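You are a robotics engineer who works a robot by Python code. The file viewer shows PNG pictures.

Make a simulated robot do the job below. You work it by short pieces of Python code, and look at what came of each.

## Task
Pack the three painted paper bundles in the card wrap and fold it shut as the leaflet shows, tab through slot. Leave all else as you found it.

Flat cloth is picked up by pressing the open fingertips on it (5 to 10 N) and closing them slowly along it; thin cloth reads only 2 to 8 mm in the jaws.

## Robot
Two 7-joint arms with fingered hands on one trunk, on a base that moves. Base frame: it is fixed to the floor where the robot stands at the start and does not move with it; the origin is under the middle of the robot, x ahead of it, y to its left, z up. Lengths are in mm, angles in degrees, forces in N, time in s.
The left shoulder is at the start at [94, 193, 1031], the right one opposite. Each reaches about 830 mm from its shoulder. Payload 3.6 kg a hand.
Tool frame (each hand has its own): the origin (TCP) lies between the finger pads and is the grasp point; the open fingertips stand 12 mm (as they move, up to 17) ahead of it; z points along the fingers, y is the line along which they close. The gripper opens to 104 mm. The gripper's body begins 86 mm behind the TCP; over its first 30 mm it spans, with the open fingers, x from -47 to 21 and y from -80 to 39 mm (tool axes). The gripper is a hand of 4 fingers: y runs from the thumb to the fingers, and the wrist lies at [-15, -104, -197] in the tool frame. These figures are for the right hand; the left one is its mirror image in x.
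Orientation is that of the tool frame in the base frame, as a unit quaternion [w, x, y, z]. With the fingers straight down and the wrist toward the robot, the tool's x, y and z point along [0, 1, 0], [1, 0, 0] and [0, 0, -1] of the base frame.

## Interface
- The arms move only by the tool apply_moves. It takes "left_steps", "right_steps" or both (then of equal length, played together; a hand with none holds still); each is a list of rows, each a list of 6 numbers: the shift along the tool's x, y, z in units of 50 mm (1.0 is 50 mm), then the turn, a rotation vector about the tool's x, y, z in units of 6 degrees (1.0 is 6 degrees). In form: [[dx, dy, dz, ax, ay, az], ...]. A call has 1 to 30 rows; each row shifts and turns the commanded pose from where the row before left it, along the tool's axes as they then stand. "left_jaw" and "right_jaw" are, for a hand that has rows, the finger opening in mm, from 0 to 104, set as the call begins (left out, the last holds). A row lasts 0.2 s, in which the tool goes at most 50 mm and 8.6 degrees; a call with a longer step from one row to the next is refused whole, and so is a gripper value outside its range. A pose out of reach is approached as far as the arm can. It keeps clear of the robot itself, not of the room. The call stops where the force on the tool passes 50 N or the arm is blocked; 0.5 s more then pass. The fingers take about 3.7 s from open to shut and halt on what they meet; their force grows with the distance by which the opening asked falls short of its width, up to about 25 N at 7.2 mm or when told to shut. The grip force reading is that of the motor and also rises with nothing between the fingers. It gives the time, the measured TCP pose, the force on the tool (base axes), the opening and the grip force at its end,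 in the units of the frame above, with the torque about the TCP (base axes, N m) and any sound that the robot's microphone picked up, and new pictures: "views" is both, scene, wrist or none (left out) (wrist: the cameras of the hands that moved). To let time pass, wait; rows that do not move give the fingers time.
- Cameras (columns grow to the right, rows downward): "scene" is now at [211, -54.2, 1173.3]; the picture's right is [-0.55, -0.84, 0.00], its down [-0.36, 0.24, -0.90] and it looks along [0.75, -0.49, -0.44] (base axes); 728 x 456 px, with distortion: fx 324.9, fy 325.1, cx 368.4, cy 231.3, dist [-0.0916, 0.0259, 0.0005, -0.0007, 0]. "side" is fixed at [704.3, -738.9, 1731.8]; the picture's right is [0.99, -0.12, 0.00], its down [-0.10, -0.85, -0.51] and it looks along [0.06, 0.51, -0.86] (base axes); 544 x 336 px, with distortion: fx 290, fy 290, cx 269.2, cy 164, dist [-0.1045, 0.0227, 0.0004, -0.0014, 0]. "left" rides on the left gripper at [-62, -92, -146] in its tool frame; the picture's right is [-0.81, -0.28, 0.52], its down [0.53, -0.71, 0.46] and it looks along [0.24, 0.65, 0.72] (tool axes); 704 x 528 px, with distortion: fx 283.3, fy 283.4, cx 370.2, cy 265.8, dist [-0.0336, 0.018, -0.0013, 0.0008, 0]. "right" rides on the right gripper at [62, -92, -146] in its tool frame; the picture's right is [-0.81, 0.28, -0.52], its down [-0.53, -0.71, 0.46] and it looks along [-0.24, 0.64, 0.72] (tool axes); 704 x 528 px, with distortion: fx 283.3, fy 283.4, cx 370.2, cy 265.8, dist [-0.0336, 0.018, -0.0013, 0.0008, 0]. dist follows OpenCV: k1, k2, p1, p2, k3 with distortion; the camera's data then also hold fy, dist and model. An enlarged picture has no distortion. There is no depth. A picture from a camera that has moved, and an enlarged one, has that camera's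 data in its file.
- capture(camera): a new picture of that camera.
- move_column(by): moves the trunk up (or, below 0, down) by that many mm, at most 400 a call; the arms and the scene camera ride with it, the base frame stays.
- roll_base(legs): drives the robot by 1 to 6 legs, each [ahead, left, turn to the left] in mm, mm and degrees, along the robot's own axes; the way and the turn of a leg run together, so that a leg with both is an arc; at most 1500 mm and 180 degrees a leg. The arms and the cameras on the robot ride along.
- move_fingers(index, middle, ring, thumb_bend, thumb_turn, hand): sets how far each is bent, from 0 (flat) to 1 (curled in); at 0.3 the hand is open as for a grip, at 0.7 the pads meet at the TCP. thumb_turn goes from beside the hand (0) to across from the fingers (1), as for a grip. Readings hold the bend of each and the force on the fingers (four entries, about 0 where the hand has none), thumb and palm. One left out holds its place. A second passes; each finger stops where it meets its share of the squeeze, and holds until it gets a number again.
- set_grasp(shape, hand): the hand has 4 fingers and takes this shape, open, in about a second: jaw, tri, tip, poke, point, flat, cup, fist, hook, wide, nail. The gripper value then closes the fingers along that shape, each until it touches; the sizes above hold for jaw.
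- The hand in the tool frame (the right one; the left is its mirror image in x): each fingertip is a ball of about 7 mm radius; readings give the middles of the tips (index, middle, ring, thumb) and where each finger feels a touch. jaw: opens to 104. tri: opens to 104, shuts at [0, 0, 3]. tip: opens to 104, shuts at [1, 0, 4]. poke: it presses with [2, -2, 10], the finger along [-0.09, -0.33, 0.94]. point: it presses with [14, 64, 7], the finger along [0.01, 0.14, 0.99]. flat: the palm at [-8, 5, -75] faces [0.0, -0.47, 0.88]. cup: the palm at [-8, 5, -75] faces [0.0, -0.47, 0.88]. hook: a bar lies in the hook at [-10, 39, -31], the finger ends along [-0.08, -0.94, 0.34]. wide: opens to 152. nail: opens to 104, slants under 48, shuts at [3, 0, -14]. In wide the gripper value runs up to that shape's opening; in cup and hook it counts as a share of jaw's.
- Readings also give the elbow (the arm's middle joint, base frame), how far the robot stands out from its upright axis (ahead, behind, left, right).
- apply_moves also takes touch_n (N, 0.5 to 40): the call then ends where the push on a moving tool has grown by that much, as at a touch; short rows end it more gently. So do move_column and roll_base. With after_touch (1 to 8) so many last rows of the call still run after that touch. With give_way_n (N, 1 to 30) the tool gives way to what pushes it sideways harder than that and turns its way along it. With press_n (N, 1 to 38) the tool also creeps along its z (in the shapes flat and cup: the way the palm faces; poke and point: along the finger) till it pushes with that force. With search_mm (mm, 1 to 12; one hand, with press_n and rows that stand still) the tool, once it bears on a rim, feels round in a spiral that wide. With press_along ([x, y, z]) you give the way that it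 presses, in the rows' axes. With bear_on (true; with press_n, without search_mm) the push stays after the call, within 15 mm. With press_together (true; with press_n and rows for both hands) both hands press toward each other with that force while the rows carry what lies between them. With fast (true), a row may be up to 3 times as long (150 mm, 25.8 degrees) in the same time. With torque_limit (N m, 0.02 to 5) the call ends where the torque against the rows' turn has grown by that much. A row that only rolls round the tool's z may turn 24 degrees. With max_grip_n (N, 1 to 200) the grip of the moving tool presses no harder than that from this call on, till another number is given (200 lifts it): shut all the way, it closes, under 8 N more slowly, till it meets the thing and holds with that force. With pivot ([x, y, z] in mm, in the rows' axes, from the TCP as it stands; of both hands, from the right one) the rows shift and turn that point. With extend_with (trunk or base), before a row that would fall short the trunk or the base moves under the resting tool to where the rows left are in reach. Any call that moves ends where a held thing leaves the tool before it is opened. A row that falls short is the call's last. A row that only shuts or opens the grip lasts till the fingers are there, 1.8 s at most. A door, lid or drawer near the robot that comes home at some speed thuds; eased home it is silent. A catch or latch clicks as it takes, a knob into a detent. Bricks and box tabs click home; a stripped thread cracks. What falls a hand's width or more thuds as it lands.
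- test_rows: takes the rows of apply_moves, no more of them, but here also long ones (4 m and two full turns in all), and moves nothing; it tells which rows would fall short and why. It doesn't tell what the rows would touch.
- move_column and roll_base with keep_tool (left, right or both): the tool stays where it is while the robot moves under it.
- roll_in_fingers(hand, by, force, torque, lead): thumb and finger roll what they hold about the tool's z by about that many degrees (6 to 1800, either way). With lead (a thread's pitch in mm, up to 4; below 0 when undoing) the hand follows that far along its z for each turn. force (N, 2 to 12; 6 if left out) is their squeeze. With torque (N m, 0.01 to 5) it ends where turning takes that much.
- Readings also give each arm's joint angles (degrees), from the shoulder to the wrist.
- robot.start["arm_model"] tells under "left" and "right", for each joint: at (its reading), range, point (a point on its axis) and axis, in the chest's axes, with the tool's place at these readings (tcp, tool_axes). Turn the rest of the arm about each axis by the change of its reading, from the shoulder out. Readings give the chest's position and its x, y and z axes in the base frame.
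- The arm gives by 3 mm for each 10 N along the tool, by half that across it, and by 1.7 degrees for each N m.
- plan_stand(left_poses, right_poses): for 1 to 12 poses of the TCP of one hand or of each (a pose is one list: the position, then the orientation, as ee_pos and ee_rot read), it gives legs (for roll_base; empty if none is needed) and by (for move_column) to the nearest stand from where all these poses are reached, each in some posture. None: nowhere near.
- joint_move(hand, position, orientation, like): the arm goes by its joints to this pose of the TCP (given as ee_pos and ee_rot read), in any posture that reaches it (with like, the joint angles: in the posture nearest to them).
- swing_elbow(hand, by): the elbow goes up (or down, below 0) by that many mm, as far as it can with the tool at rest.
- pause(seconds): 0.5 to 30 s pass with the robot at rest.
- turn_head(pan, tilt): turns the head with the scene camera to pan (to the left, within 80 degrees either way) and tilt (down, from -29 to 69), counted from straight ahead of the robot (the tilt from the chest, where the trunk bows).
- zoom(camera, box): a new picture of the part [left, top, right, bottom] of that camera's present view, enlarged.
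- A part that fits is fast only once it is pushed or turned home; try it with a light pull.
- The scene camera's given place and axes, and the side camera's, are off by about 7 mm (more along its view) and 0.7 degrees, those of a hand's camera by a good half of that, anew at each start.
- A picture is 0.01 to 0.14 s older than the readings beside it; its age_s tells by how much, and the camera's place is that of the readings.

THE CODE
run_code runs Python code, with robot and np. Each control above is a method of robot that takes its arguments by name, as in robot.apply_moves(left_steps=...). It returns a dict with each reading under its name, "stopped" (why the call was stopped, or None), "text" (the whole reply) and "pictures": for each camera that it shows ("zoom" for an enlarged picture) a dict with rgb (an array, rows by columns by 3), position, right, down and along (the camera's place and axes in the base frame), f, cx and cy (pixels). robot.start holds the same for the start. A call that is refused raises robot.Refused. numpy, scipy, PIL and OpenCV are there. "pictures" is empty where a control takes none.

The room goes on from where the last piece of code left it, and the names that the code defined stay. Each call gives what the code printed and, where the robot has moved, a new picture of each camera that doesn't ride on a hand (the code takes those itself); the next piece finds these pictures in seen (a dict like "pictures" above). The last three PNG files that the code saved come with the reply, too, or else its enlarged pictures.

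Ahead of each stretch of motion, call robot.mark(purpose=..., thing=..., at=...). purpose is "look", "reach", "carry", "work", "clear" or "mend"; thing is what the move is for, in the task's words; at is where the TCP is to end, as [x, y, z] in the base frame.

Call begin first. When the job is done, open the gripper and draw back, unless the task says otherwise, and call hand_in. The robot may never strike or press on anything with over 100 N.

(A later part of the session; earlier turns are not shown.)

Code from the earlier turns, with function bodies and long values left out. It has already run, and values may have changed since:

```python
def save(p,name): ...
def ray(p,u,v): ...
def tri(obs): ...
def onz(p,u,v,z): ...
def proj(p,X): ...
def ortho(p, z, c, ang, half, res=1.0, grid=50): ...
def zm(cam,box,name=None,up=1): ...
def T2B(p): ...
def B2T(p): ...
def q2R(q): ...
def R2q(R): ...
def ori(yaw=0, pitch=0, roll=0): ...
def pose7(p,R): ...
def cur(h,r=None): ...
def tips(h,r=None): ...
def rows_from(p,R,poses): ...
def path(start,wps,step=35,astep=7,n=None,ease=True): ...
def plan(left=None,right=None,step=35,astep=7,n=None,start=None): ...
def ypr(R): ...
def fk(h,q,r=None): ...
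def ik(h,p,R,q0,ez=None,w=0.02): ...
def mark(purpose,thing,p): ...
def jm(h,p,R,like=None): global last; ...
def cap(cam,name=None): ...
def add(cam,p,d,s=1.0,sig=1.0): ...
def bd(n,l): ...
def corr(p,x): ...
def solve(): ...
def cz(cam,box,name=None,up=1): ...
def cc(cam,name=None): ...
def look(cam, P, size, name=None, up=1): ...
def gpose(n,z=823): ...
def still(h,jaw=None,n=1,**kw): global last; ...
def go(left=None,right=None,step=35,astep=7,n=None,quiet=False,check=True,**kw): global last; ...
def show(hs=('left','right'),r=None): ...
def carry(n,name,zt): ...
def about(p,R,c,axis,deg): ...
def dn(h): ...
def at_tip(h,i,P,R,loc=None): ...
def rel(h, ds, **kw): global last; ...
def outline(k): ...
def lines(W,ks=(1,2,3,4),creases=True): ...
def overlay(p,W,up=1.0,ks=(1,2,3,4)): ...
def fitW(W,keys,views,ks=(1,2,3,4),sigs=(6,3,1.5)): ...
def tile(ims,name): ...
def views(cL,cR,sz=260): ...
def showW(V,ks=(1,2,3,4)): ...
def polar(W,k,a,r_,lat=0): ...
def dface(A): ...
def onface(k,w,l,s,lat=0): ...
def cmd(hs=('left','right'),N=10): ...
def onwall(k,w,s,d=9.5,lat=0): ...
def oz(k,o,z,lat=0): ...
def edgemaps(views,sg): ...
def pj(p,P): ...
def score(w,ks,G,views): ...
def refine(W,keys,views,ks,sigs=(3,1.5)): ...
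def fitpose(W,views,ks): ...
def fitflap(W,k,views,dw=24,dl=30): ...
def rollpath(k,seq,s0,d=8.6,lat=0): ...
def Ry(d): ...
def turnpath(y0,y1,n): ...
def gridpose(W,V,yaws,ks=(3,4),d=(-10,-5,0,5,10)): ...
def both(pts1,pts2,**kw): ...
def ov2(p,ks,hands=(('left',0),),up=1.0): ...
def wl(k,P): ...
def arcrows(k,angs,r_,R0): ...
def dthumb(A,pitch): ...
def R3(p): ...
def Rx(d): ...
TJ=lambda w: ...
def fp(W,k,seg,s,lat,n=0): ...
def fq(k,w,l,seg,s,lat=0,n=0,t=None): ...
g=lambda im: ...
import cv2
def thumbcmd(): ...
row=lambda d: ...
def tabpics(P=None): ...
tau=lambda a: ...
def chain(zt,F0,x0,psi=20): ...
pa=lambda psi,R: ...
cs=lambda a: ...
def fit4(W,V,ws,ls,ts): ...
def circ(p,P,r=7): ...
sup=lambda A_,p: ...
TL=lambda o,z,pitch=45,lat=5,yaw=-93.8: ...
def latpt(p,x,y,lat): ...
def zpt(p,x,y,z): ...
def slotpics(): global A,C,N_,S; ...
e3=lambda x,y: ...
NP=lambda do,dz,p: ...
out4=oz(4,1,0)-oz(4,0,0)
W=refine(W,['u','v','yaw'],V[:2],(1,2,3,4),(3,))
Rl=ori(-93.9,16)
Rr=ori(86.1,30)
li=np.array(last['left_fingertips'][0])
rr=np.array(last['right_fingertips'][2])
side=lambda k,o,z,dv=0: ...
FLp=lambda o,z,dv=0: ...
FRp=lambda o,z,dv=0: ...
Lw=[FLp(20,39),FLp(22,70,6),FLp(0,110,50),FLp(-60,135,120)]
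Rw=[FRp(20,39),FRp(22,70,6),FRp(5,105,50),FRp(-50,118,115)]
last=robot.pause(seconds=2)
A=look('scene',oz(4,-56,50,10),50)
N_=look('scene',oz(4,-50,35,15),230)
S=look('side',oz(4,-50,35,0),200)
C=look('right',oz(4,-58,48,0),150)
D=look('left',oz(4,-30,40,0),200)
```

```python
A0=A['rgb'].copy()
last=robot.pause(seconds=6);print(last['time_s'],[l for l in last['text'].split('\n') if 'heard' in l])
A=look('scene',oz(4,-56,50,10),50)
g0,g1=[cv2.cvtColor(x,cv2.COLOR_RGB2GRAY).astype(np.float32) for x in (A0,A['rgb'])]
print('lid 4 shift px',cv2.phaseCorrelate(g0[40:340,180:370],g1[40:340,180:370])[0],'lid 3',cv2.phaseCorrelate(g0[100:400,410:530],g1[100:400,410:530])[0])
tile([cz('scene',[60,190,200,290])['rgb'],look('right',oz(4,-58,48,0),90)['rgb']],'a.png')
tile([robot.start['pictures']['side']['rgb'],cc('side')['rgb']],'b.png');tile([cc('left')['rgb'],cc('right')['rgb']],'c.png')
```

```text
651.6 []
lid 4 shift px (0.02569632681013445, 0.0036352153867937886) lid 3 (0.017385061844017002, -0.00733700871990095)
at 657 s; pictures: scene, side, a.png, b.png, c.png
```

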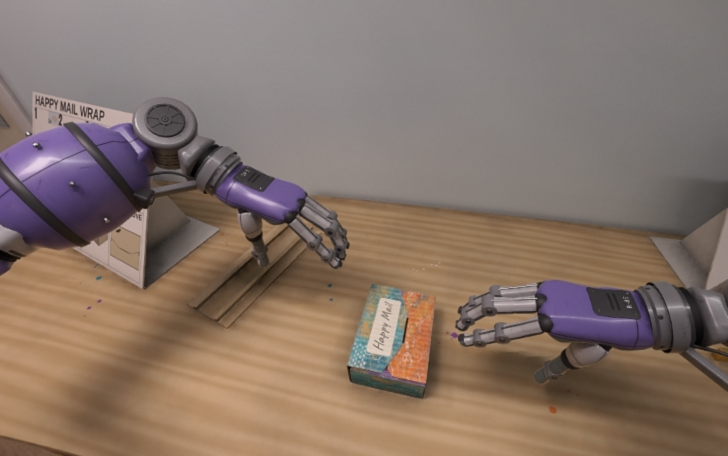

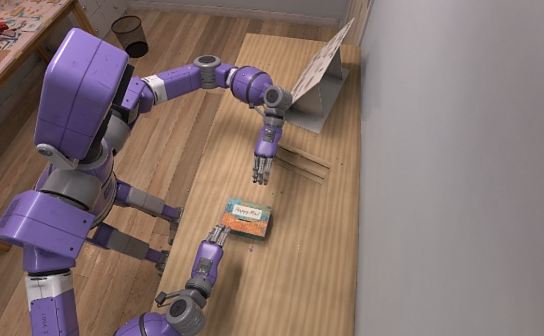

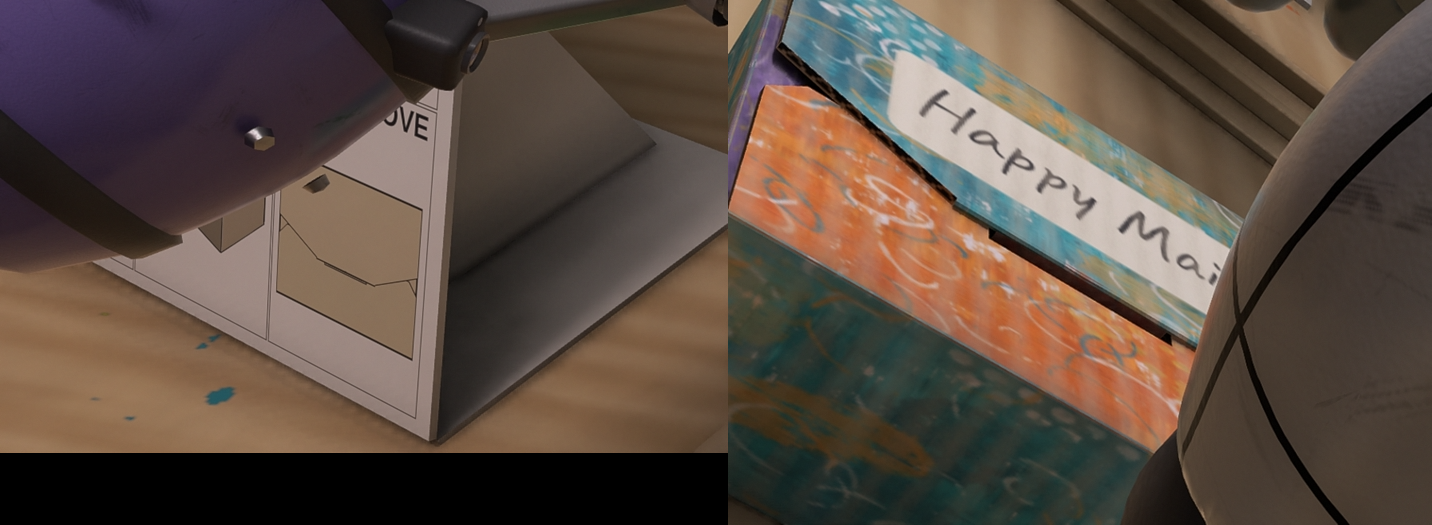

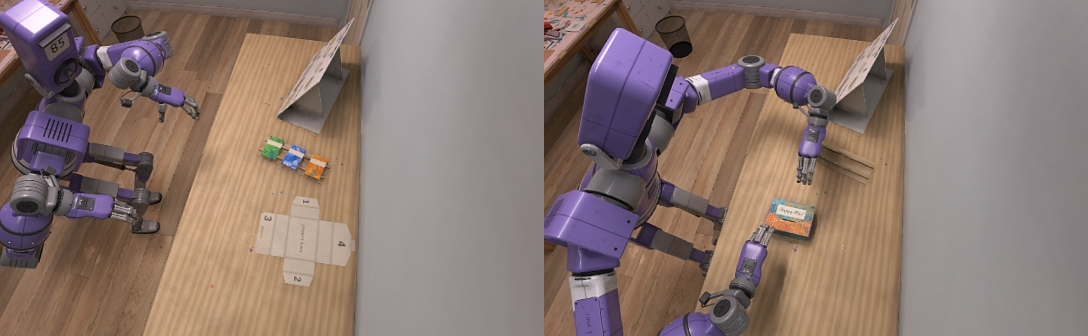

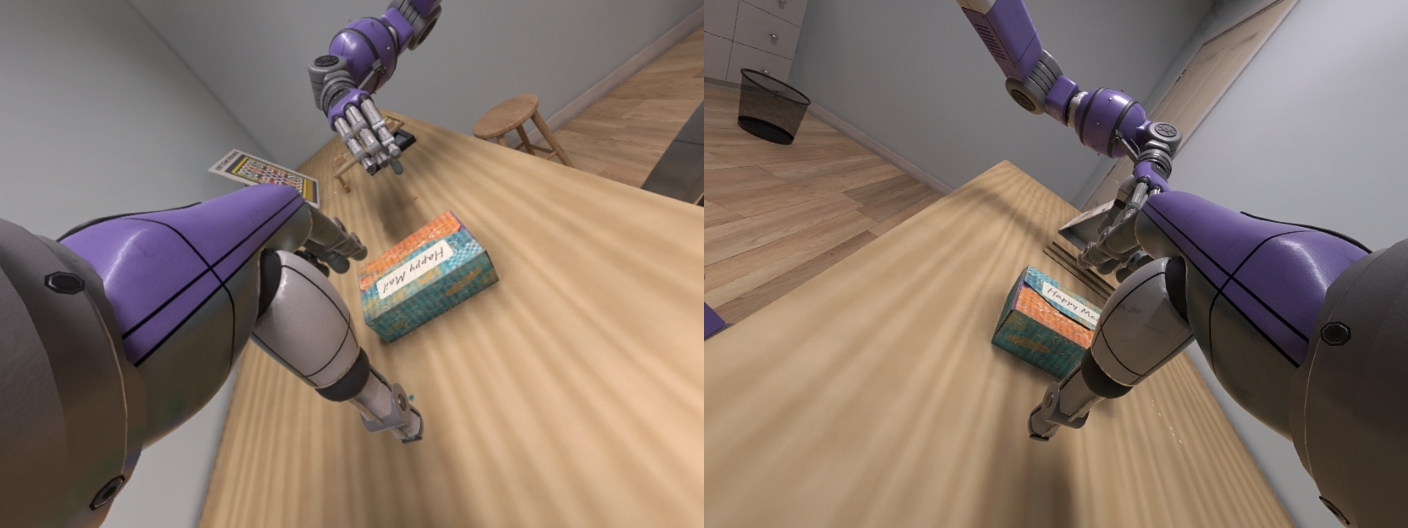

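Request:
hand_in()

```text
Handed in.
```

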